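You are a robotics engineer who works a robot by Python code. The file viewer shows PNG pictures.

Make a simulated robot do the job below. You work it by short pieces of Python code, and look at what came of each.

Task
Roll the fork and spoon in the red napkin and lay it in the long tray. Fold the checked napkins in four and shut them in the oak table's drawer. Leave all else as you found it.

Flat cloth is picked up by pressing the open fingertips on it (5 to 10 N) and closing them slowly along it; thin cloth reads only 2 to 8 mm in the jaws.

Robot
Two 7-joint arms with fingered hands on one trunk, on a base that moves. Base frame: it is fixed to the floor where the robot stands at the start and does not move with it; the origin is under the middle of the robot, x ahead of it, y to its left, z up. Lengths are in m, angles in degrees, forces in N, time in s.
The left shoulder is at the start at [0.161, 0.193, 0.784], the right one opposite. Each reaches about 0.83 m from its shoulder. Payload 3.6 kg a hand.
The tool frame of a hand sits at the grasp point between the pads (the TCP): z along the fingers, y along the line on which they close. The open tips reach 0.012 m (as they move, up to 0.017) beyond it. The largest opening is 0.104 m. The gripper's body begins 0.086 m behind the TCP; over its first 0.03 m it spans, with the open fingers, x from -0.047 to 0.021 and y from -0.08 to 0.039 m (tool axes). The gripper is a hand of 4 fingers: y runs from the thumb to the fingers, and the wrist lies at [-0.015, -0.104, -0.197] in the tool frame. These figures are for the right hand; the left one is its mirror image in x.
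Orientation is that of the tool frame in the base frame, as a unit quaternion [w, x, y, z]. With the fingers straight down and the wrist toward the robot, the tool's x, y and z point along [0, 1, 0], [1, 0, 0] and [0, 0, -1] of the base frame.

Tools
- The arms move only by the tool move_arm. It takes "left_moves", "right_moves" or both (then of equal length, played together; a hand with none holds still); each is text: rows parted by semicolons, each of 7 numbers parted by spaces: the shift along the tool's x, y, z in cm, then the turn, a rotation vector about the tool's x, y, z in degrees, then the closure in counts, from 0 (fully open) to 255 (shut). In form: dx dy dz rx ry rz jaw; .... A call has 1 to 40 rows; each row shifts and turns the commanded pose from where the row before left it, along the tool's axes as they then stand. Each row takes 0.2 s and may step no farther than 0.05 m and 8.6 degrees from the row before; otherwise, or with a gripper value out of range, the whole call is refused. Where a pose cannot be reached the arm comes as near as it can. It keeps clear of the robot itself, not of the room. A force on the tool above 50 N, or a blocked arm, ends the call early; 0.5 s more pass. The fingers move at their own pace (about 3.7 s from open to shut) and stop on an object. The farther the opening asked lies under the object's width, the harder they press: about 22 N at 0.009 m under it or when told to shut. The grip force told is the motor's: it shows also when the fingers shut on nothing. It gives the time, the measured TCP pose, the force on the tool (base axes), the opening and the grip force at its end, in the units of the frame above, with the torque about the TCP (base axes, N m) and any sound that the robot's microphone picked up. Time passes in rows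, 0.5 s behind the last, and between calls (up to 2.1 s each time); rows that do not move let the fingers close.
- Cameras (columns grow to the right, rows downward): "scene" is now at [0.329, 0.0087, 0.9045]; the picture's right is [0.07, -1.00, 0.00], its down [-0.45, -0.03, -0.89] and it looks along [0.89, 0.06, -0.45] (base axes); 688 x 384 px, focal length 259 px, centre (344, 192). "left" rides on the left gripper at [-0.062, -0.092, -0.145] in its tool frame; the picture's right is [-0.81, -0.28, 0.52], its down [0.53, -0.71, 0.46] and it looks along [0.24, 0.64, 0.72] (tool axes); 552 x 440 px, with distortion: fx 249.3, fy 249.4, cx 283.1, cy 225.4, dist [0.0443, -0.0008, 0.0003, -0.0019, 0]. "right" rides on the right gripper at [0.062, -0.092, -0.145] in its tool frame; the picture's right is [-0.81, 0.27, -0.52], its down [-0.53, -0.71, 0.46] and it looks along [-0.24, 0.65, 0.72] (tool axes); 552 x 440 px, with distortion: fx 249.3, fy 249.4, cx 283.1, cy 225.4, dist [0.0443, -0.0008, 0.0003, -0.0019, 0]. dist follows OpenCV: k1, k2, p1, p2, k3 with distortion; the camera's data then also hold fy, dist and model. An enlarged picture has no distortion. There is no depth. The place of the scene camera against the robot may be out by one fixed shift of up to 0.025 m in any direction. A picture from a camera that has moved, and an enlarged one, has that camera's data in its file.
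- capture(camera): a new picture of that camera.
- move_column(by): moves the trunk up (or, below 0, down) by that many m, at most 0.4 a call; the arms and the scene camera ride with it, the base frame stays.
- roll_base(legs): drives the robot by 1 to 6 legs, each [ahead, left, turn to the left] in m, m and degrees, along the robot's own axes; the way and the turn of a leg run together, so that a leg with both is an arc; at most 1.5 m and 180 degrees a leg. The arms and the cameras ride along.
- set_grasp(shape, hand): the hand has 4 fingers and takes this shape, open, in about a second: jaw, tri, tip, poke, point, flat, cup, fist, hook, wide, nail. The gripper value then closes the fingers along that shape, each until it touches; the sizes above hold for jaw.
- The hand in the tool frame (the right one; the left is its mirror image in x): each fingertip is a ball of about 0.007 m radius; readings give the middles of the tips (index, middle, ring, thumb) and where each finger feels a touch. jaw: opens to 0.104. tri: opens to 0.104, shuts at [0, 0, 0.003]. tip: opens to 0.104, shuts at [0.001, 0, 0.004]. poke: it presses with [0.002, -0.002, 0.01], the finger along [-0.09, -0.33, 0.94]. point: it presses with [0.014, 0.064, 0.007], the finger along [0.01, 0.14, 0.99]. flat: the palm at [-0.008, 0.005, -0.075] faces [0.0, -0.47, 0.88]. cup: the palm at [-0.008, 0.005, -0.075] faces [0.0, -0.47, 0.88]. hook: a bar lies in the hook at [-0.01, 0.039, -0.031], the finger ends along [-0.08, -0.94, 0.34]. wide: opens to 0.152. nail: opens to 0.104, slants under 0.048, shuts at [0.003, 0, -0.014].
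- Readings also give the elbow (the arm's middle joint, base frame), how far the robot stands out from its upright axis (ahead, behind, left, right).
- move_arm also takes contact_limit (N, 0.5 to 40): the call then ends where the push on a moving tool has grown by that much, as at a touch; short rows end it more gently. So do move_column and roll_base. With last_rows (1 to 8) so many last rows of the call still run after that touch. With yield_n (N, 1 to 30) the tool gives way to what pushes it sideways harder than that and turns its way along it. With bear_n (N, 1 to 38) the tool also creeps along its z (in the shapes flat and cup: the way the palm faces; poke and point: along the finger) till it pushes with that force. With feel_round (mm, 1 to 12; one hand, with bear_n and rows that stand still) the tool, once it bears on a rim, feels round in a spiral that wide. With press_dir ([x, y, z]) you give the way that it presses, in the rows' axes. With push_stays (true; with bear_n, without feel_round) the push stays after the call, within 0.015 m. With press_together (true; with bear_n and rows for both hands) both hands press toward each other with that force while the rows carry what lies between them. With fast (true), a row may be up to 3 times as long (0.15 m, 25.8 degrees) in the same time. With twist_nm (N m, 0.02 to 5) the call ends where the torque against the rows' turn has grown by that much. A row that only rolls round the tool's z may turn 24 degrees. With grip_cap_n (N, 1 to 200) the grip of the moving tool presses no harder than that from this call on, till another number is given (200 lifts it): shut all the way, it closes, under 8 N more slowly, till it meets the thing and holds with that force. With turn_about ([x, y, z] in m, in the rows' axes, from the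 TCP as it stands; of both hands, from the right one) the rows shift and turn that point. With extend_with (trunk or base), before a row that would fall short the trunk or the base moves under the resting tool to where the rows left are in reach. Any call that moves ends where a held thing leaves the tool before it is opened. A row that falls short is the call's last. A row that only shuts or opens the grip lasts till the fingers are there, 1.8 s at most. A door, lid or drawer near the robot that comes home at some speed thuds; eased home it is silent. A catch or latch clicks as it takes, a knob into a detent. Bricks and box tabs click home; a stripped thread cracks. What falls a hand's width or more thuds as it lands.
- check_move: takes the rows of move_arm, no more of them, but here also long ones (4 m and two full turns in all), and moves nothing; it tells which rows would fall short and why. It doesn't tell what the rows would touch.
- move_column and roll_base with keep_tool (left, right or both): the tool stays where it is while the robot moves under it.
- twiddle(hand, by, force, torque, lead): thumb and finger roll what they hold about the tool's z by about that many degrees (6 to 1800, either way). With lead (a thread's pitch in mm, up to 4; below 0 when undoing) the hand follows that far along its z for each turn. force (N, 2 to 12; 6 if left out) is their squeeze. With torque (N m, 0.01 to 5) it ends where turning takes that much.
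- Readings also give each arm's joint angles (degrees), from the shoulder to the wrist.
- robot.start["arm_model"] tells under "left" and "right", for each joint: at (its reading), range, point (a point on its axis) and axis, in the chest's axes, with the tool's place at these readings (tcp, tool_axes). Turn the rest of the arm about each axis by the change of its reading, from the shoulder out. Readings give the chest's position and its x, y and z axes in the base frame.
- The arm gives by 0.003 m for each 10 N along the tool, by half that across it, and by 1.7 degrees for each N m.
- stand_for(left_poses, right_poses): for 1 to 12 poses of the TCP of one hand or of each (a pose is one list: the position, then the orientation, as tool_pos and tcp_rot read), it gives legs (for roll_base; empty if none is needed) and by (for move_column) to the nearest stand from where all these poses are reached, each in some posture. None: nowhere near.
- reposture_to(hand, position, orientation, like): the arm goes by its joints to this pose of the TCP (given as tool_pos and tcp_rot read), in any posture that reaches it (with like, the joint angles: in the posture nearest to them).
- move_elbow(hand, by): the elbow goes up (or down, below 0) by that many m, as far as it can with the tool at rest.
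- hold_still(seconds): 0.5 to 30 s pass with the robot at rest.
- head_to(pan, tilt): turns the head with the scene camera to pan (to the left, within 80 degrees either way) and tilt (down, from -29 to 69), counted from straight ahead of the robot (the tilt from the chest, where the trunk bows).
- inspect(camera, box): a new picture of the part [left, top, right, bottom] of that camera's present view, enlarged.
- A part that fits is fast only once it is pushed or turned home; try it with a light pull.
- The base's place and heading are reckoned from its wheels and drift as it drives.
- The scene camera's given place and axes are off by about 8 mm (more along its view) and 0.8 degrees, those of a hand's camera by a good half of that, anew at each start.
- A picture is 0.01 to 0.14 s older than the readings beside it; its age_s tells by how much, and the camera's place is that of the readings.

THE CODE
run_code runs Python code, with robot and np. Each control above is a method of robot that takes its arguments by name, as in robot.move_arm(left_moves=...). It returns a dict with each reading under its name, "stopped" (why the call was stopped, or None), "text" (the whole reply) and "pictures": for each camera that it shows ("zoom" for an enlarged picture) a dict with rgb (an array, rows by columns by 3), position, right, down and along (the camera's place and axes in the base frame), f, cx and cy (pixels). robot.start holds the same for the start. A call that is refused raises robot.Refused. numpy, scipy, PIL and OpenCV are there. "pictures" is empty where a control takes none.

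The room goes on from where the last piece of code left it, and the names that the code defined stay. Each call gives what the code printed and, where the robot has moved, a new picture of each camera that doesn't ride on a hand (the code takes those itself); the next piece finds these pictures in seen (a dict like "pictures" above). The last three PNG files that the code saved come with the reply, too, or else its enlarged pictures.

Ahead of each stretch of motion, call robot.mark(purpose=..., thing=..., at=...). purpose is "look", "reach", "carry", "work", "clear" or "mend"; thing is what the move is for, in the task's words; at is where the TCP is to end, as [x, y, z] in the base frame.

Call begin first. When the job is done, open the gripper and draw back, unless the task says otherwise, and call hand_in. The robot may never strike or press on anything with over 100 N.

Request:
begin()

```text
The code runs in /workdir/runs/start0.
clock: 0.0
left_tool_pos: [0.3815, 0.3967, 0.826]
left_tcp_rot: [0.0, 0.707, 0.707, 0.0]
left_force: [0.0, 0.0, 0.0]
left_moment: [0.0, 0.0, 0.0]
left_gripper_width: 0.1037
left_finger_force: 0.0
left_shape: jaw
left_fingertips: [[-0.0062, 0.0578, 0.0029], [0.0107, 0.0595, 0.0036], [0.0288, 0.0599, 0.0], [0.0001, -0.0591, 0.0015]]
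left_joint angles: [-28.9, 80.0, 135.3, 121.5, 105.3, -106.4, 25.3]
left_elbow: [0.123, 0.503, 0.796]
right_tool_pos: [0.5721, -0.1022, 0.8374]
right_tcp_rot: [-0.001, 0.707, 0.708, -0.001]
right_force: [0.0, 0.0, 0.0]
right_moment: [0.0, 0.0, 0.0]
right_gripper_width: 0.1037
right_finger_force: 0.1
right_shape: jaw
right_fingertips: [[0.0054, 0.058, 0.0032], [-0.0111, 0.0591, 0.0043], [-0.0276, 0.0594, -0.0008], [-0.0002, -0.0586, 0.0017]]
right_joint angles: [159.6, 37.4, -67.8, 107.1, 82.1, -105.7, 66.2]
right_elbow: [0.402, -0.361, 0.892]
trunk travel left (down, up): [-0.017, 0.519]
robot x, y, heading: [-0.0021, -0.0019, -0.0]
stands out: [0.65, 0.29, 0.57, 0.43]
chest position: [0.1472, 0.0, 0.7985]
chest axes: [[0.6732, 0.0, -0.7394], [0.0, 1.0, 0.0], [0.7394, 0.0, 0.6732]]
head pan, tilt: [4.0, 26.7]
at 0 s; pictures: scene
```

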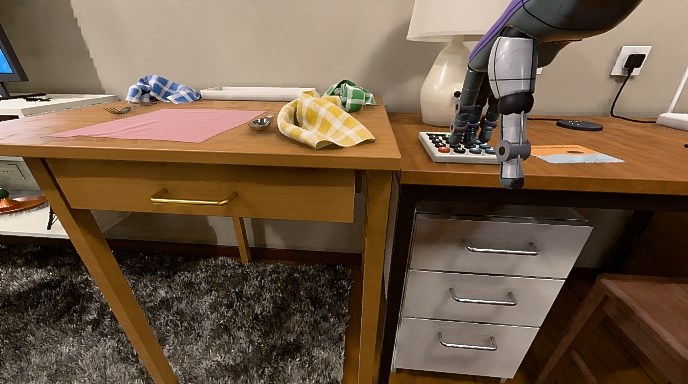

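```python
import json
from PIL import Image
print(robot.start.keys())
print({k:v for k,v in robot.start['pictures']['scene'].items() if k!='rgb'})
print(robot.start['arm_model'])
def save(p,name,scale=1):
    im=Image.fromarray(np.asarray(p['rgb']).astype('uint8'))
    if scale!=1: im=im.resize((int(im.width*scale),int(im.height*scale)),Image.LANCZOS)
    im.save(name)
z=robot.inspect(camera='scene',box=[0,50,420,250])
print(z['text'])
save(z['pictures']['zoom'],'a.png')
l=robot.capture(camera='left'); save(l['pictures']['left'],'b.png')
r=robot.capture(camera='right'); save(r['pictures']['right'],'c.png')
print(l['text'])
```

```text
dict_keys(['stopped', 'text', 'clock', 'left_tool_pos', 'left_tcp_rot', 'left_force', 'left_moment', 'left_gripper_width', 'left_finger_force', 'left_shape', 'left_fingertips', 'left_joint angles', 'left_elbow', 'right_tool_pos', 'right_tcp_rot', 'right_force', 'right_moment', 'right_gripper_width', 'right_finger_force', 'right_shape', 'right_fingertips', 'right_joint angles', 'right_elbow', 'trunk travel left (down, up)', 'robot x, y, heading', 'stands out', 'chest position', 'chest axes', 'head pan, tilt', 'pictures', 'arm_model'])
{'position': array([0.329 , 0.0087, 0.9045]), 'right': array([ 0.07  , -0.9975,  0.    ]), 'down': array([-0.4476, -0.0314, -0.8937]), 'along': array([ 0.8915,  0.0626, -0.4487]), 'f': 258.8, 'cx': 344.0, 'cy': 192.0, 'age_s': 0.017}
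{'left': {'at': [-28.95, 80.03, 135.28, 121.45, 105.34, -106.41, 25.3], 'range': [[-66.0, 170.0], [-23.0, 147.0], [-147.0, 147.0], [2.0, 144.0], [-164.0, 164.0], [-115.0, 115.0], [-172.0, 172.0]], 'point': [[0.02, 0.1246, 0.0], [0.02, 0.1926, 0.0], [0.0122, 0.2848, -0.0142], [-0.0145, 0.5035, -0.0195], [-0.0394, 0.492, 0.0732], [-0.0787, 0.4117, 0.2474], [-0.0239, 0.4117, 0.2423]], 'axis': [[0.0, -1.0, 0.0], [0.8751, 0.0, -0.484], [0.0838, -0.9849, 0.1514], [0.9545, 0.123, 0.2718], [0.2005, 0.4101, -0.8897], [-0.0396, -0.9041, -0.4256], [-0.9957, -0.0002, 0.093]], 'slides': [False, False, False, False, False, False, False], 'tcp': [0.1375, 0.3967, 0.1918], 'tool_axes': [[-0.0002, 1.0, 0.0], [0.6735, 0.0001, 0.7392], [0.7392, 0.0001, -0.6735]]}, 'right': {'at': [159.56, 37.37, -67.77, 107.09, 82.07, -105.66, 66.2], 'range': [[-66.0, 170.0], [-23.0, 147.0], [-147.0, 147.0], [2.0, 144.0], [-164.0, 164.0], [-115.0, 115.0], [-172.0, 172.0]], 'point': [[0.02, -0.1246, 0.0], [0.02, -0.1926, 0.0], [0.046, -0.2494, 0.0697], [0.102, -0.3605, 0.2516], [0.0869, -0.2899, 0.3158], [0.0413, -0.1172, 0.3962], [0.096, -0.1172, 0.3911]], 'axis': [[0.0, -1.0, 0.0], [0.9371, 0.0, -0.3492], [0.2775, -0.607, 0.7447], [-0.9476, -0.3006, 0.1081], [-0.2329, 0.8816, 0.4106], [0.0858, -0.4019, 0.9116], [0.9956, 0.0004, -0.0936]], 'slides': [False, False, False, False, False, False, False], 'tcp': [0.2574, -0.1022, 0.3404], 'tool_axes': [[-0.0005, 1.0, -0.0018], [0.6739, 0.0017, 0.7388], [0.7388, -0.0008, -0.6739]]}}
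1.64 times; it has an f, cx and cy of its own
taken
at 0 s; pictures: a.png, b.png, c.png
```

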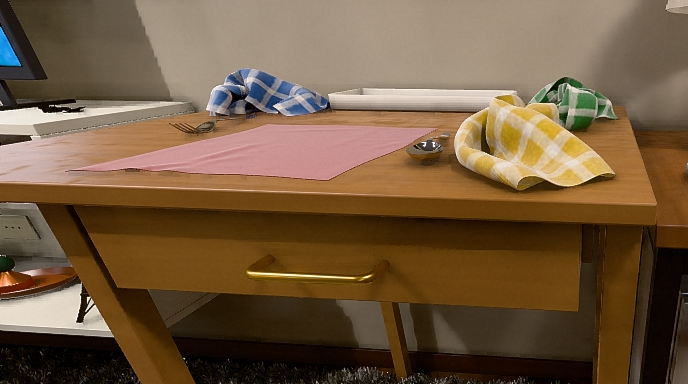

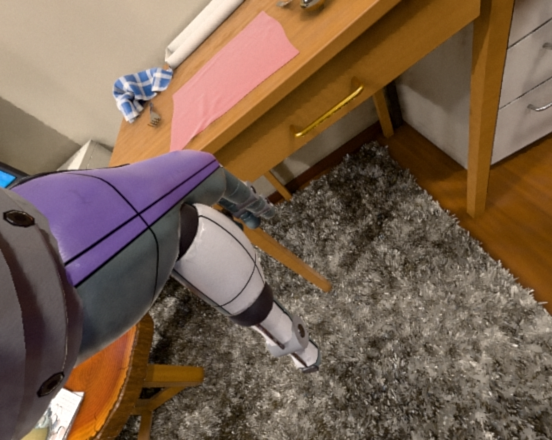

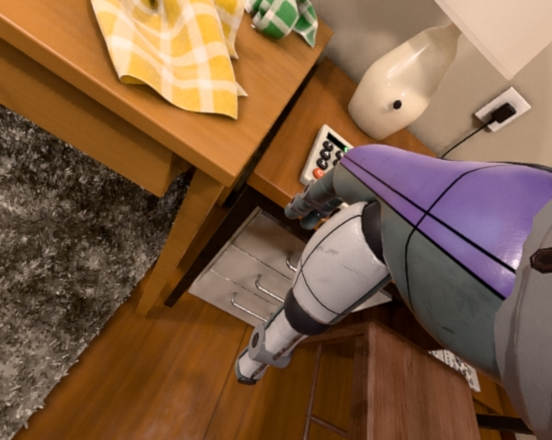

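```python
import cv2
from scipy.spatial.transform import Rotation as Rot
np.set_printoptions(precision=4,suppress=True,linewidth=160)
S0=robot.start['pictures']['scene']; L0=l['pictures']['left']; R0=r['pictures']['right']
print({k:v for k,v in L0.items() if k!='rgb'})
def ray(p,u,v):
    if 'dist' in p and p['dist'] is not None:
        K=np.array([[p['f'],0,p['cx']],[0,p.get('fy',p['f']),p['cy']],[0,0,1.]])
        x,y=cv2.undistortPoints(np.array([[[u,v]]],float),K,np.array(p['dist'],float))[0,0]
    else:
        x,y=(u-p['cx'])/p['f'],(v-p['cy'])/p['f']
    d=np.array(p['right'])*x+np.array(p['down'])*y+np.array(p['along'])
    return np.array(p['position'],float),d/np.linalg.norm(d)
def onz(p,u,v,z):
    o,d=ray(p,u,v); return o+d*(z-o[2])/d[2]
def proj(p,P):
    P=np.atleast_2d(np.array(P,float))-np.array(p['position'])
    c=np.stack([P@np.array(p['right']),P@np.array(p['down']),P@np.array(p['along'])],1)
    x=c[:,0]/c[:,2]; y=c[:,1]/c[:,2]
    if 'dist' in p and p['dist'] is not None:
        k1,k2,p1,p2,k3=p['dist']; r2=x*x+y*y; f=1+k1*r2+k2*r2*r2+k3*r2**3
        x,y=x*f+2*p1*x*y+p2*(r2+2*x*x), y*f+p1*(r2+2*y*y)+2*p2*x*y
    return np.stack([p['f']*x+p['cx'],p.get('fy',p['f'])*y+p['cy']],1)
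def tri(*obs):
    A=np.zeros((3,3));b=np.zeros(3);rs=[]
    for p,u,v in obs:
        o,d=ray(p,u,v);M=np.eye(3)-np.outer(d,d);A+=M;b+=M@o;rs.append((o,d))
    P=np.linalg.solve(A,b)
    return P,[round(float(np.linalg.norm(np.cross(P-o,d))),4) for o,d in rs]
print('table near right corner',tri((S0,400,158),(R0,232,178)))
print('red near right corner',tri((S0,203,141),(L0,299,53)))
print('red near left corner',tri((S0,47,136),(L0,170,150)))
print('yellow corner',tri((S0,375,139),(R0,237,119)))
print('handle L',tri((S0,153,199),(L0,297,135)))
print('handle R',tri((S0,226,203),(L0,362,88)))
print('table far right',tri((S0,381,97),(R0,333,30)))
```

```text
{'position': array([0.2898, 0.3343, 0.9714]), 'right': array([-0.2752, -0.8109, -0.5165]), 'down': array([-0.713 ,  0.5326, -0.4561]), 'along': array([ 0.6449,  0.2427, -0.7247]), 'f': 249.3, 'cx': 283.1, 'cy': 225.4, 'fy': 249.4, 'dist': array([ 0.0443, -0.0008,  0.0003, -0.0019,  0.    ]), 'model': 'radial', 'age_s': 0.047}
table near right corner (array([ 0.6632, -0.0387,  0.7913]), [0.0044, 0.0044])
red near right corner (array([0.7284, 0.2675, 0.7916]), [0.0027, 0.0027])
red near left corner (array([0.7272, 0.5357, 0.802 ]), [0.0092, 0.0092])
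yellow corner (array([ 0.7403, -0.0073,  0.7967]), [0.0054, 0.0054])
handle L (array([0.672 , 0.337 , 0.7129]), [0.0038, 0.0038])
handle R (array([0.6667, 0.2146, 0.7128]), [0.0034, 0.0034])
table far right (array([ 1.2628, -0.0441,  0.8034]), [0.0085, 0.0085])
at 0 s; pictures: none, as the robot has not moved
```

```python
robot.mark(purpose='look',thing='oak table with the napkins',at=[0.5,-0.1,1.2])
res=robot.move_column(by=0.4)
print(res['text'])
res=robot.head_to(pan=20,tilt=35)
print(res['text'])
```

```text
clock: 6.0
left_tool_pos: [0.3814, 0.3967, 1.2254]
left_tcp_rot: [-0.001, 0.707, 0.707, -0.001]
left_force: [0.0, 0.2, 0.1]
left_moment: [-0.02, 0.01, -0.01]
left_gripper_width: 0.1037
left_finger_force: 0.0
left_shape: jaw
left_fingertips: [[-0.0062, 0.0578, 0.0029], [0.0107, 0.0595, 0.0036], [0.0288, 0.0599, 0.0], [0.0001, -0.0591, 0.0015]]
left_joint angles: [6.5, 92.8, 68.1, 111.6, 95.5, -99.5, 24.5]
left_elbow: [0.092, 0.503, 1.22]
right_tool_pos: [0.572, -0.1022, 1.2365]
right_tcp_rot: [-0.001, 0.707, 0.708, -0.001]
right_force: [-0.1, -0.1, 0.0]
right_moment: [0.04, 0.0, 0.01]
right_gripper_width: 0.1037
right_finger_force: 0.1
right_shape: jaw
right_fingertips: [[0.0054, 0.058, 0.0032], [-0.0111, 0.0591, 0.0043], [-0.0276, 0.0594, -0.0008], [-0.0002, -0.0586, 0.0017]]
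right_joint angles: [122.8, 23.4, -49.2, 86.1, 57.7, -112.0, 45.9]
right_elbow: [0.358, -0.296, 1.235]
trunk travel left (down, up): [-0.417, 0.119]
robot x, y, heading: [-0.0021, -0.0019, -0.0]
stands out: [0.65, 0.26, 0.56, 0.37]
chest position: [0.0489, -0.0, 1.1938]
chest axes: [[0.8929, 0.0, -0.4502], [0.0, 1.0, 0.0], [0.4502, 0.0, 0.8929]]
head pan, tilt: [4.0, 26.7]
clock: 7.2
left_tool_pos: [0.3815, 0.3967, 1.2254]
left_tcp_rot: [0.0, 0.707, 0.707, 0.0]
left_force: [0.0, 0.3, 0.1]
left_moment: [-0.04, 0.01, -0.03]
left_gripper_width: 0.1037
left_finger_force: 0.1
left_shape: jaw
left_fingertips: [[-0.0062, 0.0578, 0.0029], [0.0107, 0.0595, 0.0036], [0.0288, 0.0599, 0.0], [0.0001, -0.0591, 0.0015]]
left_joint angles: [6.5, 92.7, 68.1, 111.6, 95.4, -99.5, 24.5]
left_elbow: [0.092, 0.503, 1.22]
right_tool_pos: [0.5721, -0.1023, 1.2372]
right_tcp_rot: [-0.002, 0.707, 0.708, -0.001]
right_force: [-0.2, -0.1, 0.0]
right_moment: [0.04, -0.01, 0.01]
right_gripper_width: 0.1037
right_finger_force: 0.1
right_shape: jaw
right_fingertips: [[0.0054, 0.058, 0.0032], [-0.0111, 0.0591, 0.0043], [-0.0276, 0.0594, -0.0008], [-0.0002, -0.0586, 0.0017]]
right_joint angles: [122.9, 23.4, -49.2, 86.0, 57.8, -111.9, 45.9]
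right_elbow: [0.358, -0.296, 1.235]
trunk travel left (down, up): [-0.417, 0.119]
robot x, y, heading: [-0.0021, -0.0019, -0.0]
stands out: [0.65, 0.26, 0.56, 0.38]
chest position: [0.049, -0.0, 1.1938]
chest axes: [[0.8929, 0.0, -0.4502], [0.0, 1.0, 0.0], [0.4502, 0.0, 0.8929]]
head pan, tilt: [20.1, 35.0]
at 7 s; pictures: scene
```

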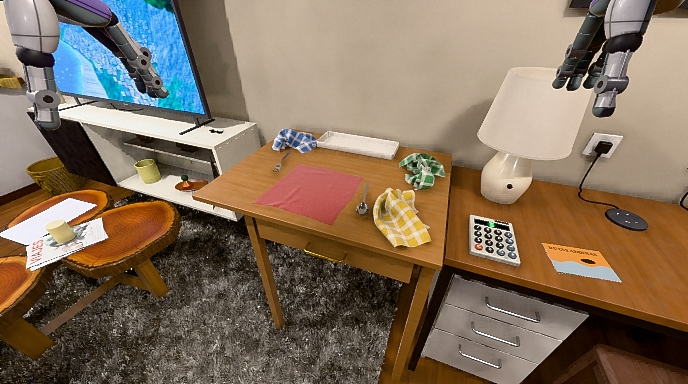

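```python
S1=seen['scene']; print({k:v for k,v in S1.items() if k!='rgb'})
z=robot.inspect(camera='scene',box=[185,115,465,275]); Z1=z['pictures']['zoom']; save(Z1,'a.png',2)
print({k:v for k,v in Z1.items() if k!='rgb'})
print('table near right corner',tri((S0,400,158),(R0,232,178),(S1,443,264)))
print('red near right corner',tri((S0,203,141),(L0,299,53),(S1,331,225)))
print('red near left corner',tri((S0,47,136),(S1,255,203)))
print('yellow corner',tri((S0,375,139),(R0,237,119),(S1,431,240)))
for n,(u,v) in dict(nl=(192,194),nr=(443,264),fr=(452,154),fl=(279,133)).items(): print(n,onz(S1,u,v,0.79))
for n,(u,v) in dict(stool=(180,215),stool2=(160,203),stoolleg=(165,292),stool3=(140,263),tleg=(280,327),tlegR=(400,383),chair=(595,348)).items(): print(n,onz(S1,u,v,0.0),onz(S1,u,v,0.42))
def top(p,x0,x1,y0,y1,z,res=0.001):
    # picture: up = +x, left = +y
    H=int(round((x1-x0)/res));W=int(round((y1-y0)/res))
    xs=x1-(np.arange(H)+.5)*res; ys=y1-(np.arange(W)+.5)*res
    X,Y=np.meshgrid(xs,ys,indexing='ij')
    uv=proj(p,np.stack([X.ravel(),Y.ravel(),np.full(X.size,z)],1)).astype('float32')
    im=cv2.remap(np.asarray(p['rgb']).astype('uint8'),uv[:,0].reshape(H,W),uv[:,1].reshape(H,W),cv2.INTER_CUBIC)
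    return im
def topsave(p,name,x0,x1,y0,y1,z,res=0.001,grid=0.05):
    im=np.ascontiguousarray(top(p,x0,x1,y0,y1,z,res))
    ov=im.copy()
    for x in np.arange(np.ceil(x0/grid)*grid,x1,grid):
        r_=int(round((x1-x)/res)); cv2.line(ov,(0,r_),(im.shape[1],r_),(0,255,255),1)
    for y in np.arange(np.ceil(y0/grid)*grid,y1,grid):
        c_=int(round((y1-y)/res)); cv2.line(ov,(c_,0),(c_,im.shape[0]),(0,255,255),1)
    im=cv2.addWeighted(ov,0.3,im,0.7,0)
    for x in np.arange(np.ceil(x0/grid)*grid,x1,grid):
        r_=int(round((x1-x)/res)); cv2.putText(im,'%.2f'%x,(2,r_-2),0,0.4,(255,255,255),1,cv2.LINE_AA)
    for y in np.arange(np.ceil(y0/grid)*grid,y1,grid):
        c_=int(round((y1-y)/res)); cv2.putText(im,'%.2f'%y,(c_-14,12),0,0.4,(255,255,255),1,cv2.LINE_AA)
    Image.fromarray(im).save(name)
topsave(Z1,'b.png',0.6,1.35,-0.1,0.9,0.79)
```

```text
{'position': array([0.1996, 0.0402, 1.3007]), 'right': array([ 0.3432, -0.9392,  0.    ]), 'down': array([-0.5382, -0.1967, -0.8196]), 'along': array([ 0.7698,  0.2813, -0.573 ]), 'f': 258.8, 'cx': 344.0, 'cy': 192.0, 'age_s': 0.03}
{'position': array([0.1996, 0.0402, 1.3007]), 'right': array([ 0.3432, -0.9392,  0.    ]), 'down': array([-0.5382, -0.1967, -0.8196]), 'along': array([ 0.7698,  0.2813, -0.573 ]), 'f': 621.1, 'cx': 389.6, 'cy': 184.8, 'age_s': 0.03}
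table near right corner (array([ 0.6727, -0.0409,  0.7886]), [0.0039, 0.0073, 0.0062])
red near right corner (array([0.7192, 0.267 , 0.7927]), [0.0042, 0.0052, 0.0052])
red near left corner (array([0.7246, 0.5377, 0.7933]), [0.0, 0.0])
yellow corner (array([ 0.7446, -0.0078,  0.7955]), [0.0051, 0.006, 0.002])
nl [0.6968 0.7731 0.79  ]
nr [ 0.6786 -0.0444  0.79  ]
fr [ 1.3189 -0.052   0.79  ]
fl [1.266  0.7835 0.79  ]
stool [1.2156 1.7702 0.    ] [0.8875 1.2116 0.42  ]
stool2 [1.2758 2.0532 0.    ] [0.9283 1.4032 0.42  ]
stoolleg [0.674 1.29  0.   ] [0.5208 0.8865 0.42  ]
stool3 [0.7728 1.6177 0.    ] [0.5877 1.1083 0.42  ]
tleg [0.725  0.5744 0.    ] [0.5554 0.4019 0.42  ]
tlegR [ 0.6931 -0.0339  0.    ] [ 0.5337 -0.01    0.42  ]
chair [ 1.1483 -0.8718  0.    ] [ 0.8419 -0.5773  0.42  ]
at 7 s; pictures: a.png, b.png
```

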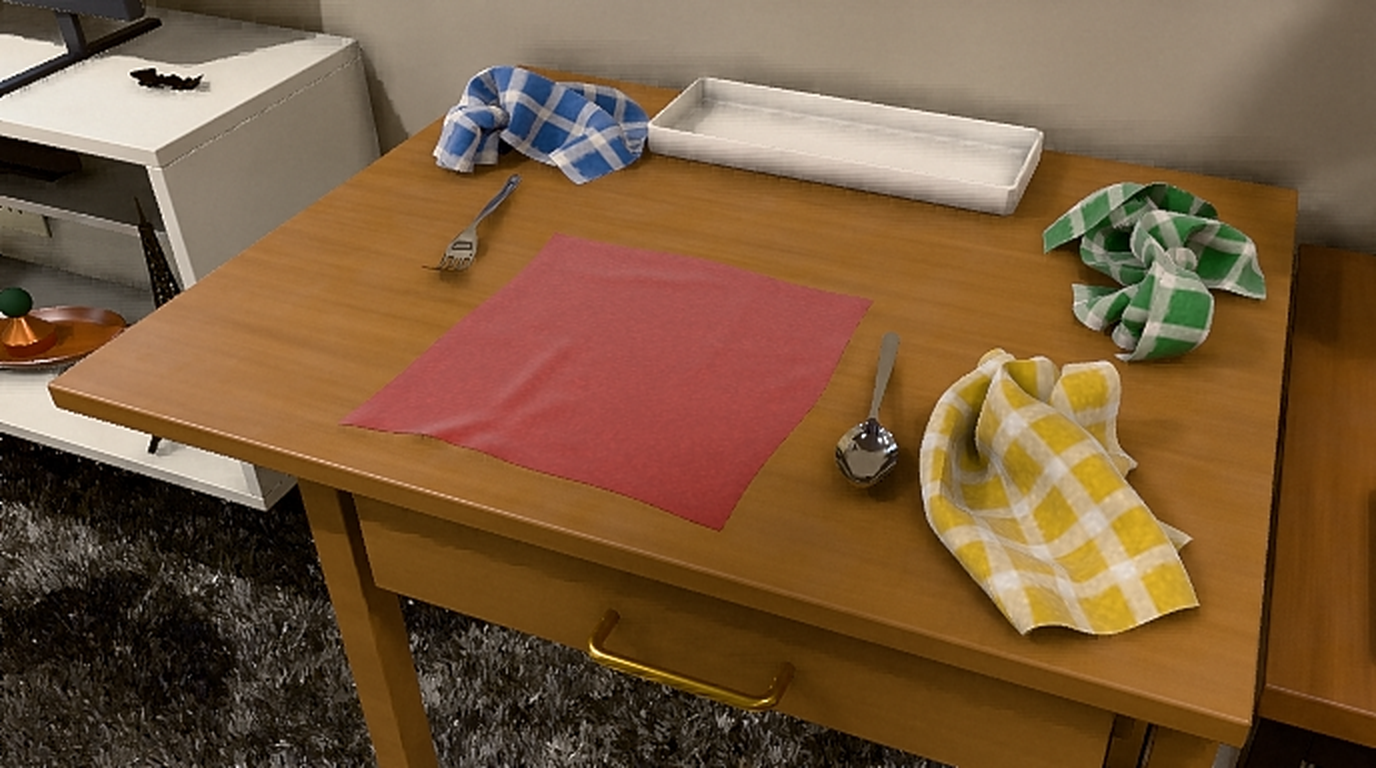

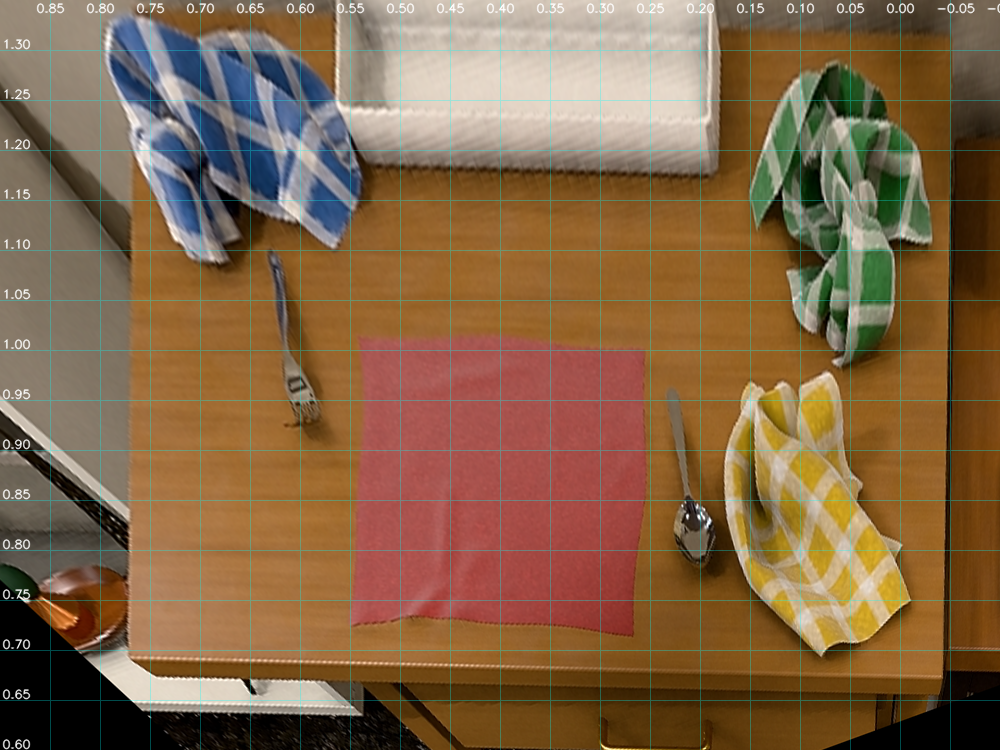

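```python
robot.mark(purpose='look',thing='floor between the base and the oak table',at=[0.57,-0.1,1.24])
res=robot.head_to(pan=0,tilt=55)
S2=res['pictures']['scene']; print({k:v for k,v in S2.items() if k!='rgb'})
save(S2,'a.png',2)
def Rq(q): return Rot.from_quat([q[1],q[2],q[3],q[0]])
def qR(R): 
    x,y,z,w=R.as_quat(); return [float(w),float(x),float(y),float(z)]
RD=Rot.from_matrix(np.array([[0,1,0],[1,0,0],[0,0,-1.]]).T)
def ori(yaw=0,pitch=0,roll=0):
    # yaw about base z; pitch>0: fingers point forward (along the tool's y) ; roll about the horizontal closing line
    return Rot.from_euler('z',yaw,degrees=True)*Rot.from_euler('y',-pitch,degrees=True)*Rot.from_euler('x',roll,degrees=True)*RD
def pose(p,R): return [float(a) for a in p]+qR(R)
print(robot.stand_for(left_poses=[pose([1.0,0.62,0.8],ori()),pose([0.75,0.45,0.8],ori())],right_poses=[pose([0.88,0.22,0.8],ori()),pose([0.75,0.3,0.8],ori())]))
print(robot.stand_for(left_poses=[pose([1.24,0.45,0.81],ori(0,15))],right_poses=[pose([1.24,0.3,0.81],ori(0,15))]))
print(robot.stand_for(left_poses=[pose([1.24,0.45,0.81],ori(0,0))],right_poses=[pose([1.24,0.3,0.81],ori(0,0))]))
```

```text
Traceback (most recent call last):
  File "code5", line 4, in <module>
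    S2=res['pictures']['scene']; print({k:v for k,v in S2.items() if k!='rgb'})
       ~~~~~~~~~~~~~~~^^^^^^^^^
KeyError: 'scene'
at 8 s; pictures: scene
```

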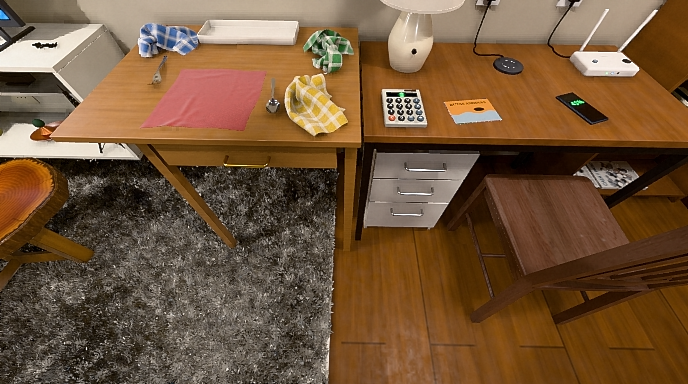

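```python
S2=seen['scene']; print({k:v for k,v in S2.items() if k!='rgb'})
print(onz(S2,344,383,0),onz(S2,344,383,0.3), onz(S2,234,246,0), onz(S2,347,250,0), onz(S2,90,260,0),onz(S2,66,190,0.42))
def Rq(q): return Rot.from_quat([q[1],q[2],q[3],q[0]])
def qR(R): 
    x,y,z,w=R.as_quat(); return [float(w),float(x),float(y),float(z)]
RD=Rot.from_matrix(np.array([[0,1,0],[1,0,0],[0,0,-1.]]).T)
def ori(yaw=0,pitch=0,roll=0):
    return Rot.from_euler('z',yaw,degrees=True)*Rot.from_euler('y',-pitch,degrees=True)*Rot.from_euler('x',roll,degrees=True)*RD
def pose(p,R): return [float(a) for a in p]+qR(R)
print(ori(0,20).as_matrix())
print(robot.stand_for(left_poses=[pose([1.0,0.62,0.8],ori()),pose([0.75,0.45,0.8],ori())],right_poses=[pose([0.88,0.22,0.8],ori()),pose([0.75,0.3,0.8],ori())]))
print(robot.stand_for(left_poses=[pose([1.24,0.45,0.81],ori(0,15))],right_poses=[pose([1.24,0.3,0.81],ori(0,15))]))
print(robot.stand_for(left_poses=[pose([1.24,0.45,0.81],ori(0,0))],right_poses=[pose([1.24,0.3,0.81],ori(0,0))]))
print('table near right corner',tri((S0,400,158),(S1,443,264),(S2,361,142)))
print('red near right corner',tri((S0,203,141),(S1,331,225),(S2,244,131)))
print('red near left corner',tri((S0,47,136),(S1,255,203),(S2,141,127)))
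```

```text
{'position': array([ 0.182 , -0.    ,  1.2637]), 'right': array([-0.0002, -1.    ,  0.    ]), 'down': array([-0.8191,  0.0002, -0.5736]), 'along': array([ 0.5736, -0.0001, -0.8191]), 'f': 258.8, 'cx': 344.0, 'cy': 192.0, 'age_s': 0.021}
[0.1506 0.     0.    ] [0.158 0.    0.3  ] [0.7242 0.5721 0.    ] [ 0.7021 -0.0155  0.    ] [0.6492 1.2788 0.    ] [0.7828 1.1124 0.42  ]
[[ 0.      0.9397  0.342 ]
 [ 1.      0.      0.    ]
 [ 0.      0.342  -0.9397]]
{'stopped': None, 'text': 'legs: None\nby: None', 'legs': None, 'by': None, 'pictures': {}}
{'stopped': None, 'text': 'legs: None\nby: None', 'legs': None, 'by': None, 'pictures': {}}
{'stopped': None, 'text': 'legs: None\nby: None', 'legs': None, 'by': None, 'pictures': {}}
table near right corner (array([ 0.6819, -0.0453,  0.7832]), [0.0005, 0.0023, 0.0024])
red near right corner (array([0.7159, 0.2663, 0.7904]), [0.0052, 0.0027, 0.0028])
red near left corner (array([0.7263, 0.5424, 0.7925]), [0.0015, 0.0029, 0.0041])
at 8 s; pictures: scene
```

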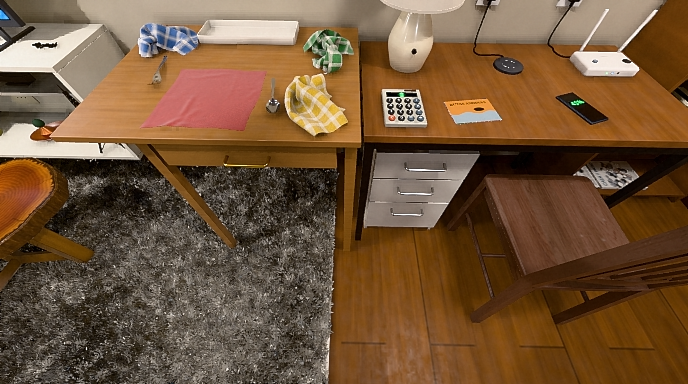

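```python
from scipy.optimize import least_squares
AM=robot.start['arm_model']
def fk(h,q,full=False):
    m=AM[h]; T=np.eye(4); pts=[]
    for i in range(7):
        a=np.array(m['axis'][i]); a=a/np.linalg.norm(a); p=np.array(m['point'][i])
        pts.append(T[:3,:3]@p+T[:3,3])
        th=np.radians(q[i]-m['at'][i]); K=np.array([[0,-a[2],a[1]],[a[2],0,-a[0]],[-a[1],a[0],0]])
        R=np.eye(3)+np.sin(th)*K+(1-np.cos(th))*K@K
        Ti=np.eye(4);Ti[:3,:3]=R;Ti[:3,3]=p-R@p; T=T@Ti
    P=T[:3,:3]@np.array(m['tcp'])+T[:3,3]; R=T[:3,:3]@np.array(m['tool_axes']).T
    return (P,R,pts) if full else (P,R)
def chest(res): return np.array(res['chest position']),np.array(res['chest axes']).T
ST=res
cp,cR=chest(res)
for h in ('left','right'):
    P,R,pts=fk(h,res[h+'_joint angles'],True); print(cp+cR@P,res[h+'_tool_pos']); print(cR@R); print([cp+cR@p for p in pts])
def ik(h,P,R,cp,cR,q0,w=0.002):
    Pc=cR.T@(np.array(P)-cp); Rc=cR.T@R.as_matrix(); rg=np.array(AM[h]['range'],float)
    q0=np.clip(np.array(q0,float),rg[:,0]+2.1,rg[:,1]-2.1)
    def f(q):
        p,r=fk(h,q); return np.concatenate([(p-Pc)*100,Rot.from_matrix(r@Rc.T).as_rotvec()*20,(q-q0)*w])
    s=least_squares(f,q0,bounds=(rg[:,0]+2,rg[:,1]-2),max_nfev=60)
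    return s.x,np.linalg.norm(s.fun[:3])/100,np.degrees(np.linalg.norm(s.fun[3:6])/20)
for bx in (0.25,0.35,0.45):
  c=cp+np.array([bx,0.35,0])
  print('base',bx)
  for h,P,R in [('left',[1.0,0.62,0.8],ori()),('left',[0.73,0.47,0.8],ori()),('left',[0.73,0.47,0.8],ori(0,30)),('left',[0.8,0.47,0.8],ori(0,-50)),('left',[0.95,0.47,0.8],ori(0,-50)),('left',[1.24,0.45,0.81],ori(0,15)),('left',[1.24,0.45,0.81],ori(0,30)),('left',[1.12,0.56,0.8],ori(0,10))]:
    q,e,a=ik(h,P,R,c,cR,res[h+'_joint angles']); print(h,P,q.round(0),round(e,3),round(a,1))
print(robot.stand_for(left_poses=[pose([0.7,0.27,0.8],ori()),pose([0.45,0.1,0.8],ori())],right_poses=[pose([0.58,-0.13,0.8],ori()),pose([0.45,-0.05,0.8],ori())]))
print(robot.stand_for(left_poses=[pose([0.9,0.1,0.81],ori(0,15))],right_poses=[pose([0.9,-0.05,0.81],ori(0,15))]))
```

```text
[0.3816 0.3969 1.2257] [0.3815, 0.3967, 1.2256]
[[-0.0005  1.     -0.0001]
 [ 1.      0.0005 -0.0005]
 [-0.0005 -0.0001 -1.    ]]
[array([0.0669, 0.1246, 1.1848]), array([0.0669, 0.1926, 1.1848]), array([0.0684, 0.2861, 1.1889]), array([0.0916, 0.503 , 1.2203]), array([0.1562, 0.4919, 1.2913]), array([0.2771, 0.4119, 1.4229]), array([0.3102, 0.4119, 1.379 ])]
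[ 0.572  -0.1022  1.237 ] [0.5721, -0.1023, 1.2373]
[[-0.0011  1.     -0.0041]
 [ 1.      0.0011  0.0011]
 [ 0.001  -0.0041 -0.9999]]
[array([ 0.0669, -0.1246,  1.1848]), array([ 0.0669, -0.1926,  1.1848]), array([ 0.1523, -0.2298,  1.194 ]), array([ 0.3583, -0.2962,  1.2353]), array([ 0.4112, -0.2479,  1.3001]), array([ 0.4684, -0.1175,  1.4347]), array([ 0.5013, -0.1175,  1.3907])]
base 0.25
left [1.0, 0.62, 0.8] [-64. 145.  51.  60.  72. -17.  53.] 0.055 7.1
left [0.73, 0.47, 0.8] [-64. 142.  52. 117.  27. -61. 108.] 0.0 0.0
left [0.73, 0.47, 0.8] [ 10.  -5.  -8. 120. -14. -37.   8.] 0.0 0.0
left [0.8, 0.47, 0.8] [-64. 145.  63.  79. 101. -58.  43.] 0.053 15.4
left [0.95, 0.47, 0.8] [-64. 145.  66.  70. 100. -47.  38.] 0.118 30.9
left [1.24, 0.45, 0.81] [-64. 145.  62.  66.  14. -16. 103.] 0.275 15.8
left [1.24, 0.45, 0.81] [-64. 145.  61.  67.  -7. -19. 122.] 0.273 10.3
left [1.12, 0.56, 0.8] [-64. 145.  55.  62.  30. -15.  92.] 0.153 10.9
base 0.35
left [1.0, 0.62, 0.8] [-64. 141.  52.  71.  63. -25.  61.] 0.0 0.0
left [0.73, 0.47, 0.8] [-64. 142.  44. 135.  16. -75. 122.] 0.0 0.0
left [0.73, 0.47, 0.8] [-12. -15.  -5. 132.  -1. -27. -15.] 0.0 0.0
left [0.8, 0.47, 0.8] [-64. 145.  60.  90. 100. -62.  51.] 0.021 6.2
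left [0.95, 0.47, 0.8] [-64. 145.  64.  75. 101. -55.  41.] 0.073 20.5
left [1.24, 0.45, 0.81] [-64. 145.  60.  71.  17. -19. 102.] 0.195 13.4
left [1.24, 0.45, 0.81] [-64. 145.  58.  72.  -5. -22. 122.] 0.193 10.4
left [1.12, 0.56, 0.8] [-64. 145.  52.  68.  32. -19.  92.] 0.076 6.4
base 0.45
left [1.0, 0.62, 0.8] [-64. 125.  55. 100.  36. -37.  80.] 0.0 0.0
left [0.73, 0.47, 0.8] [  6.  27. -36. 142. -18. -84.  43.] 0.025 2.2
left [0.73, 0.47, 0.8] [-34. -15.  -6. 137.  20. -12. -35.] 0.0 0.0
left [0.8, 0.47, 0.8] [-64. 144.  57. 105.  93. -62.  65.] 0.0 0.0
left [0.95, 0.47, 0.8] [-64. 145.  62.  84. 101. -60.  47.] 0.036 10.6
left [1.24, 0.45, 0.81] [-64. 145.  58.  77.  19. -24. 103.] 0.121 10.9
left [1.24, 0.45, 0.81] [-64. 145.  55.  80.  -4. -29. 123.] 0.121 10.4
left [1.12, 0.56, 0.8] [-64. 145.  50.  78.  28. -29.  99.] 0.009 1.1
{'stopped': None, 'text': 'legs: []\nby: -0.3', 'legs': [], 'by': -0.3, 'pictures': {}}
{'stopped': None, 'text': 'legs: [[0.3, 0.0, 0.0]]\nby: 0.0', 'legs': [[0.3, 0.0, 0.0]], 'by': 0.0, 'pictures': {}}
at 8 s; pictures: scene
```

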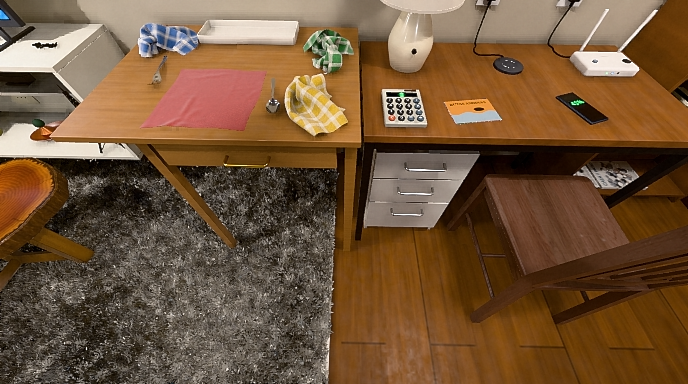

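```python
robot.mark(purpose='look',thing='the base and the room before the table legs',at=[0.57,-0.1,1.24])
res=robot.head_to(pan=0,tilt=69)
S3=robot.capture(camera='scene')['pictures']['scene']; print({k:v for k,v in S3.items() if k!='rgb'})
save(S3,'a.png',2)
```

```text
{'position': array([ 0.1582, -0.    ,  1.2441]), 'right': array([-0.0003, -1.    ,  0.    ]), 'down': array([-0.9325,  0.0003, -0.3611]), 'along': array([ 0.3611, -0.0001, -0.9325]), 'f': 258.8, 'cx': 344.0, 'cy': 192.0, 'age_s': 0.043}
at 10 s; pictures: scene, a.png
```

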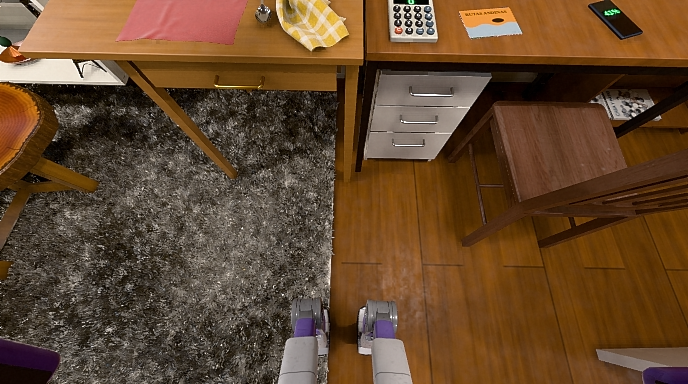

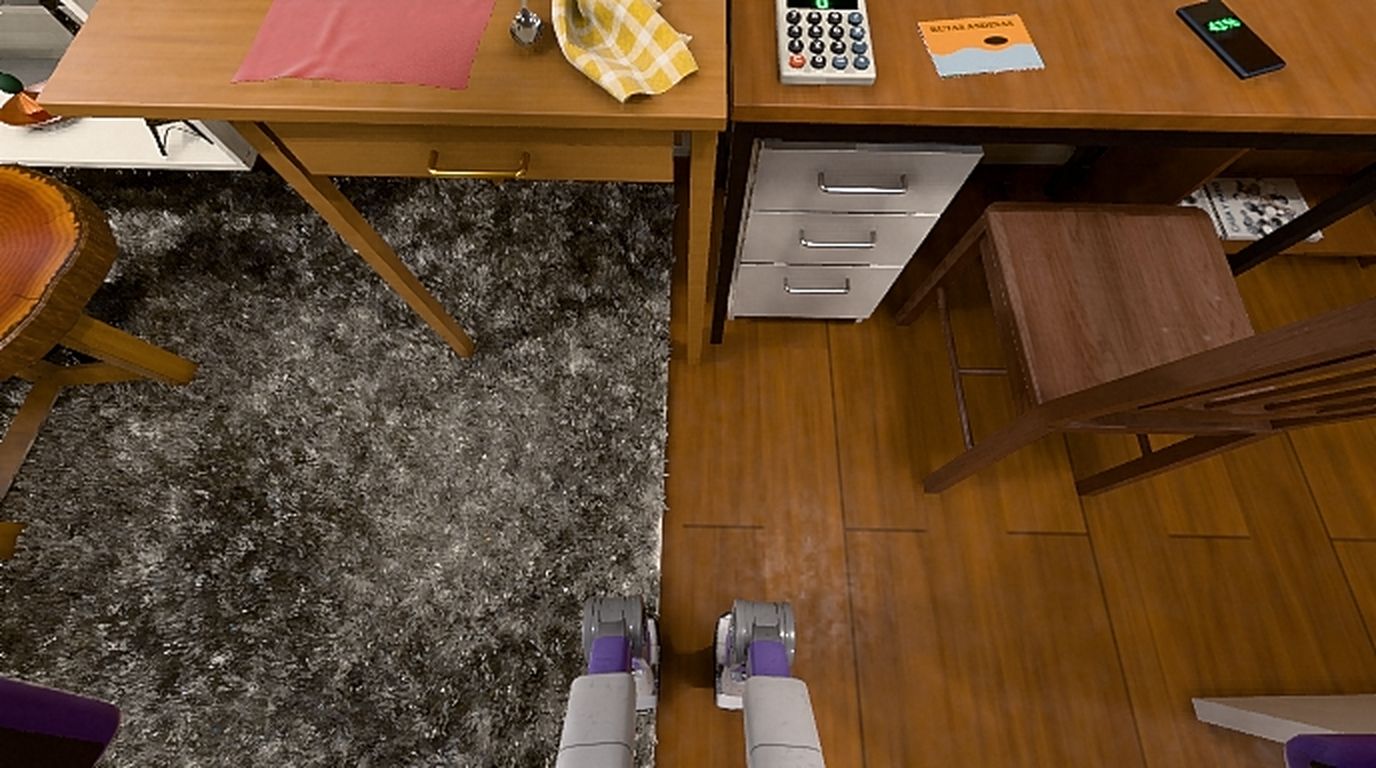

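```python
print(onz(S3,385,299,0.45),onz(S3,397,310,0.45))
cp,cR=chest(res)
def ikm(h,P,R,c,cR_,n=6,seed=0):
    rg=np.array(AM[h]['range'],float); rs=np.random.RandomState(seed); best=None
    for k in range(n):
        q0=np.array([30,50,0,90,40,-60,20.])+ (rs.randn(7)*np.array([40,30,40,20,50,20,50]) if k else 0)
        q,e,a=ik(h,P,R,c,cR_,q0)
        m=np.min(np.minimum(q-rg[:,0],rg[:,1]-q))
        sc=e*1000+a*3-m*0.1
        if best is None or sc<best[0]: best=(sc,q,e,a,m)
    return best[1:]
for bx in (0.40,0.48):
  c=cp+np.array([bx,0.39,0])
  print('base',bx)
  for h,P,R in [('left',[1.0,0.62,0.8],ori(-80)),('right',[0.87,0.215,0.8],ori(95)),('left',[0.74,0.47,0.8],ori()),('left',[0.78,0.47,0.8],ori(0,25)),('left',[0.85,0.47,0.83],ori(0,-50)),('left',[0.85,0.47,0.85],ori(0,-75)),('left',[0.95,0.47,0.83],ori(0,-50)),('left',[1.24,0.45,0.81],ori(0,25)),('left',[1.12,0.56,0.8],ori(0,10))]:
    q,e,a,m=ikm(h,P,R,c,cR); pts=fk(h,q,True)[2]; print(h,P,q.round(0),round(e,3),round(a,1),round(m),c+cR@pts[3])
```

```text
[ 0.1402 -0.1163  0.45  ] [ 0.1118 -0.1482  0.45  ]
base 0.4
left [1.0, 0.62, 0.8] [ 80.  27. -34.  43.  79. -81. -83.] 0.0 0.0 34 [0.7097 0.7089 1.0323]
right [0.87, 0.215, 0.8] [ 60.  40. -37.  87.  85. -82. -70.] 0.0 0.0 33 [0.6239 0.0087 0.99  ]
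left [0.74, 0.47, 0.8] [ 23.  25. -42. 138. -11. -92.  46.] 0.0 0.0 6 [0.4698 0.6986 0.8936]
left [0.78, 0.47, 0.8] [ 16.  29. -47. 131. -41. -66.  61.] 0.0 0.0 13 [0.4324 0.7176 0.904 ]
left [0.85, 0.47, 0.83] [  81.   22.  -60.   79.   65. -105.   48.] 0.0 0.0 10 [0.718  0.6773 1.0231]
left [0.85, 0.47, 0.85] [  92.    8.  -72.   39.   83. -113.   32.] 0.0 0.0 2 [0.7556 0.6008 1.0645]
left [0.95, 0.47, 0.83] [ 94.   3. -58.  31.  57. -97.  23.] 0.0 0.0 18 [0.7617 0.5742 1.0791]
left [1.24, 0.45, 0.81] [ 91.  -6. -53.  11. -14. -15.  67.] 0.047 3.1 9 [0.751  0.5285 1.0643]
left [1.12, 0.56, 0.8] [ 77.  19. -46.  56.  22. -46.  32.] 0.0 0.0 42 [0.7098 0.6665 1.0055]
base 0.48
left [1.0, 0.62, 0.8] [ 62.  40. -31.  76.  83. -79. -68.] 0.0 0.0 36 [0.711  0.7723 0.997 ]
right [0.87, 0.215, 0.8] [ 46.  49. -32. 107.  84. -78. -63.] 0.0 0.0 37 [ 0.6413 -0.0285  0.9892]
left [0.74, 0.47, 0.8] [  48.   38.  -86.  142.  -15. -105.   83.] 0.018 2.6 2 [0.6426 0.753  0.9398]
left [0.78, 0.47, 0.8] [  7.  35. -56. 137. -56. -70.  70.] 0.0 0.0 7 [0.4691 0.7421 0.9264]
left [0.85, 0.47, 0.83] [  73.   30.  -60.  101.   66. -107.   61.] 0.0 0.0 8 [0.7624 0.7153 1.0001]
left [0.85, 0.47, 0.85] [  83.   23.  -69.   75.   88. -113.   53.] 0.0 0.0 2 [0.8    0.6789 1.0272]
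left [0.95, 0.47, 0.83] [  83.   20.  -61.   73.   64. -104.   45.] 0.0 0.0 11 [0.8069 0.6644 1.0303]
left [1.24, 0.45, 0.81] [ 78.   3. -47.  43. -11. -33.  56.] 0.0 0.0 26 [0.8025 0.5791 1.0037]
left [1.12, 0.56, 0.8] [ 63.  29. -44.  85.  15. -57.  41.] 0.0 0.0 52 [0.7315 0.7185 0.9712]
at 10 s; pictures: none, as the robot has not moved
```

```python
robot.mark(purpose='reach',thing='fork and spoon on the oak table',at=[0.99,0.29,1.24])
res=robot.roll_base(legs=[[0.42,0.39,0]])
print(res['text'])
res=robot.head_to(pan=0,tilt=50); ST=res
S4=robot.capture(camera='scene')['pictures']['scene']; print({k:v for k,v in S4.items() if k!='rgb'})
topsave(S4,'a.png',0.6,1.35,-0.1,0.9,0.79)
R4=robot.capture(camera='right')['pictures']['right']; L4=robot.capture(camera='left')['pictures']['left']
save(R4,'b.png',1.5); save(L4,'c.png',1.5)
```

```text
clock: 13.6
left_tool_pos: [0.8048, 0.7844, 1.2261]
left_tcp_rot: [0.0, 0.706, 0.708, 0.0]
left_force: [0.2, 0.2, -0.1]
left_moment: [-0.03, 0.02, -0.02]
left_gripper_width: 0.1037
left_finger_force: 0.0
left_shape: jaw
left_fingertips: [[-0.0062, 0.0578, 0.0029], [0.0107, 0.0595, 0.0036], [0.0288, 0.0599, 0.0], [0.0001, -0.0591, 0.0015]]
left_joint angles: [6.5, 92.8, 68.1, 111.6, 95.4, -99.5, 24.5]
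left_elbow: [0.515, 0.89, 1.22]
right_tool_pos: [0.9965, 0.2859, 1.2378]
right_tcp_rot: [-0.001, 0.706, 0.708, 0.0]
right_force: [0.1, -0.4, 0.0]
right_moment: [0.06, 0.02, 0.03]
right_gripper_width: 0.1037
right_finger_force: 0.1
right_shape: jaw
right_fingertips: [[0.0054, 0.058, 0.0032], [-0.0111, 0.0591, 0.0043], [-0.0276, 0.0594, -0.0008], [-0.0002, -0.0586, 0.0017]]
right_joint angles: [123.0, 23.4, -49.2, 86.0, 57.8, -112.0, 45.9]
right_elbow: [0.784, 0.092, 1.236]
trunk travel left (down, up): [-0.417, 0.119]
robot x, y, heading: [0.4237, 0.3862, 0.2]
stands out: [0.65, 0.26, 0.56, 0.38]
chest position: [0.4732, 0.3869, 1.1938]
chest axes: [[0.8932, 0.0022, -0.4497], [-0.0023, 1.0, 0.0003], [0.4497, 0.0008, 0.8932]]
head pan, tilt: [0.0, 68.8]
{'position': array([0.6144, 0.3878, 1.2721]), 'right': array([ 0.002, -1.   ,  0.   ]), 'down': array([-0.766 , -0.0015, -0.6428]), 'along': array([ 0.6428,  0.0013, -0.766 ]), 'f': 258.8, 'cx': 344.0, 'cy': 192.0, 'age_s': 0.025}
at 15 s; pictures: scene, a.png, b.png, c.png
```

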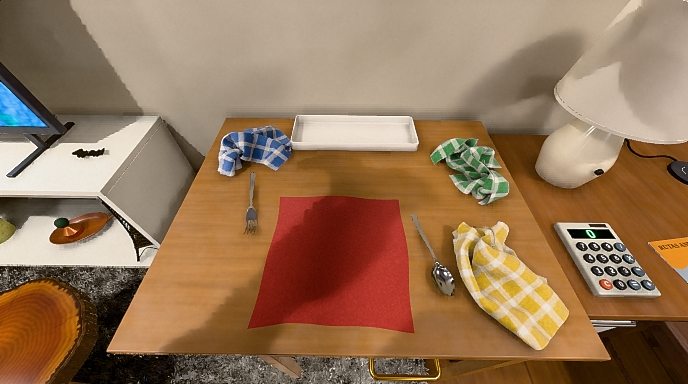

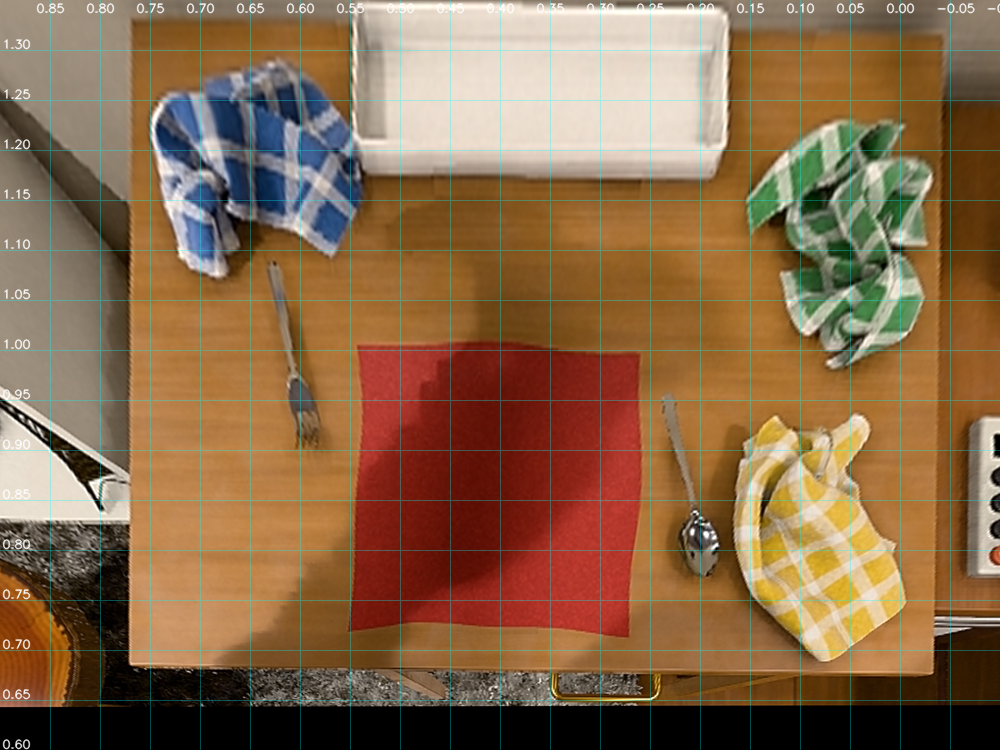

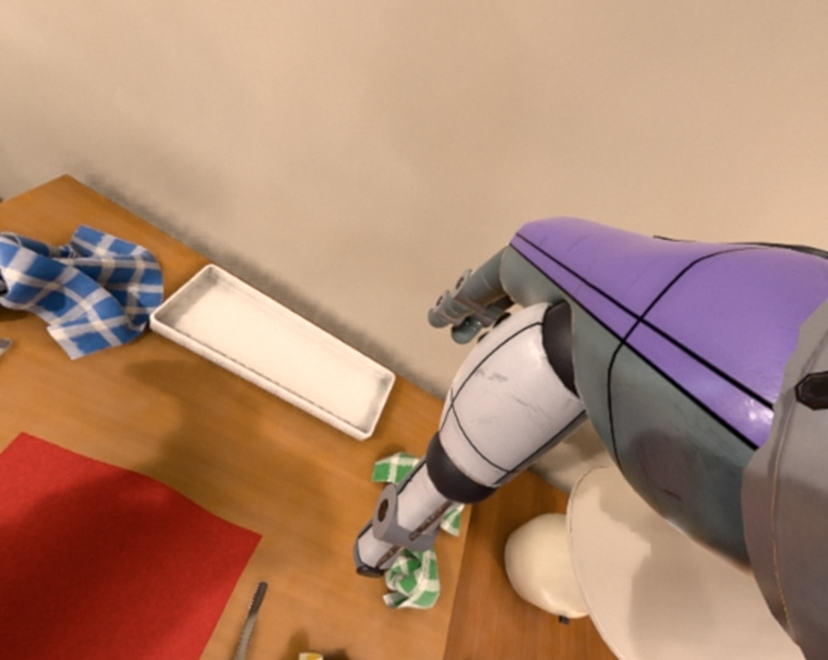

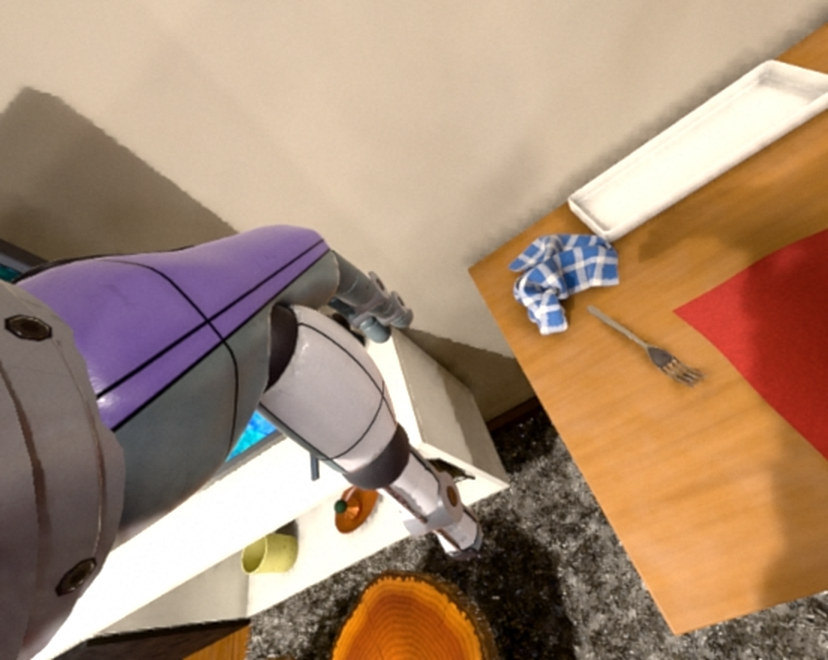

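```python
def zoom(box,cam='scene'):
    return robot.inspect(camera=cam,box=[int(b) for b in box])['pictures']['zoom']
def zoom_at(P,w=0.25,cam='scene',ref=None):
    ref=ref or robot.capture(camera=cam)['pictures'][cam]
    H,W=np.asarray(ref['rgb']).shape[:2]
    u,v=proj(ref,P)[0]; d=(np.array(P)-ref['position'])@ref['along']; hw=ref['f']*w/2/d; hh=hw*H/W
    hw=min(hw,W/2); hh=min(hh,H/2)
    u=np.clip(u,hw,W-hw); v=np.clip(v,hh,H-hh)
    return zoom([u-hw,v-hh,u+hw,v+hh],cam)
Zf=zoom_at([1.0,0.61,0.79],0.32,ref=S4); Zs=zoom_at([0.86,0.21,0.79],0.36,ref=S4)
save(Zf,'a.png',2); save(Zs,'b.png',2)
print('red far left',tri((S4,280,197),(L4,675/1.5,312/1.5),(R4,23/1.5,433/1.5)))
print('red far right',tri((S4,398.5,199.5),(R4,262/1.5,536/1.5)))
print('table nl',tri((S4,107,350),(L4,674/1.5,635/1.5)))
print('table fl',tri((S4,227,117.5),(L4,469/1.5,269/1.5),(R4,67/1.5,175/1.5)))
print('fork end',tri((S4,253,173),(L4,590/1.5,308/1.5)))
print('spoon end',tri((S4,412.5,215),(R4,263/1.5,582/1.5)))
Zl=zoom([370,180,500,280],'left'); save(Zl,'c.png',2)
```

```text
red far left (array([0.9899, 0.5401, 0.8059]), [0.0034, 0.0052, 0.0048])
red far right (array([0.9817, 0.2634, 0.8079]), [0.0005, 0.0005])
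table nl (array([0.6849, 0.7743, 0.7845]), [0.0026, 0.0026])
table fl (array([1.3041, 0.7578, 0.8073]), [0.0065, 0.0064, 0.0063])
fork end (array([1.0819, 0.6239, 0.7914]), [0.0003, 0.0003])
spoon end (array([0.9409, 0.2364, 0.8048]), [0.0018, 0.0018])
at 15 s; pictures: a.png, b.png, c.png
```

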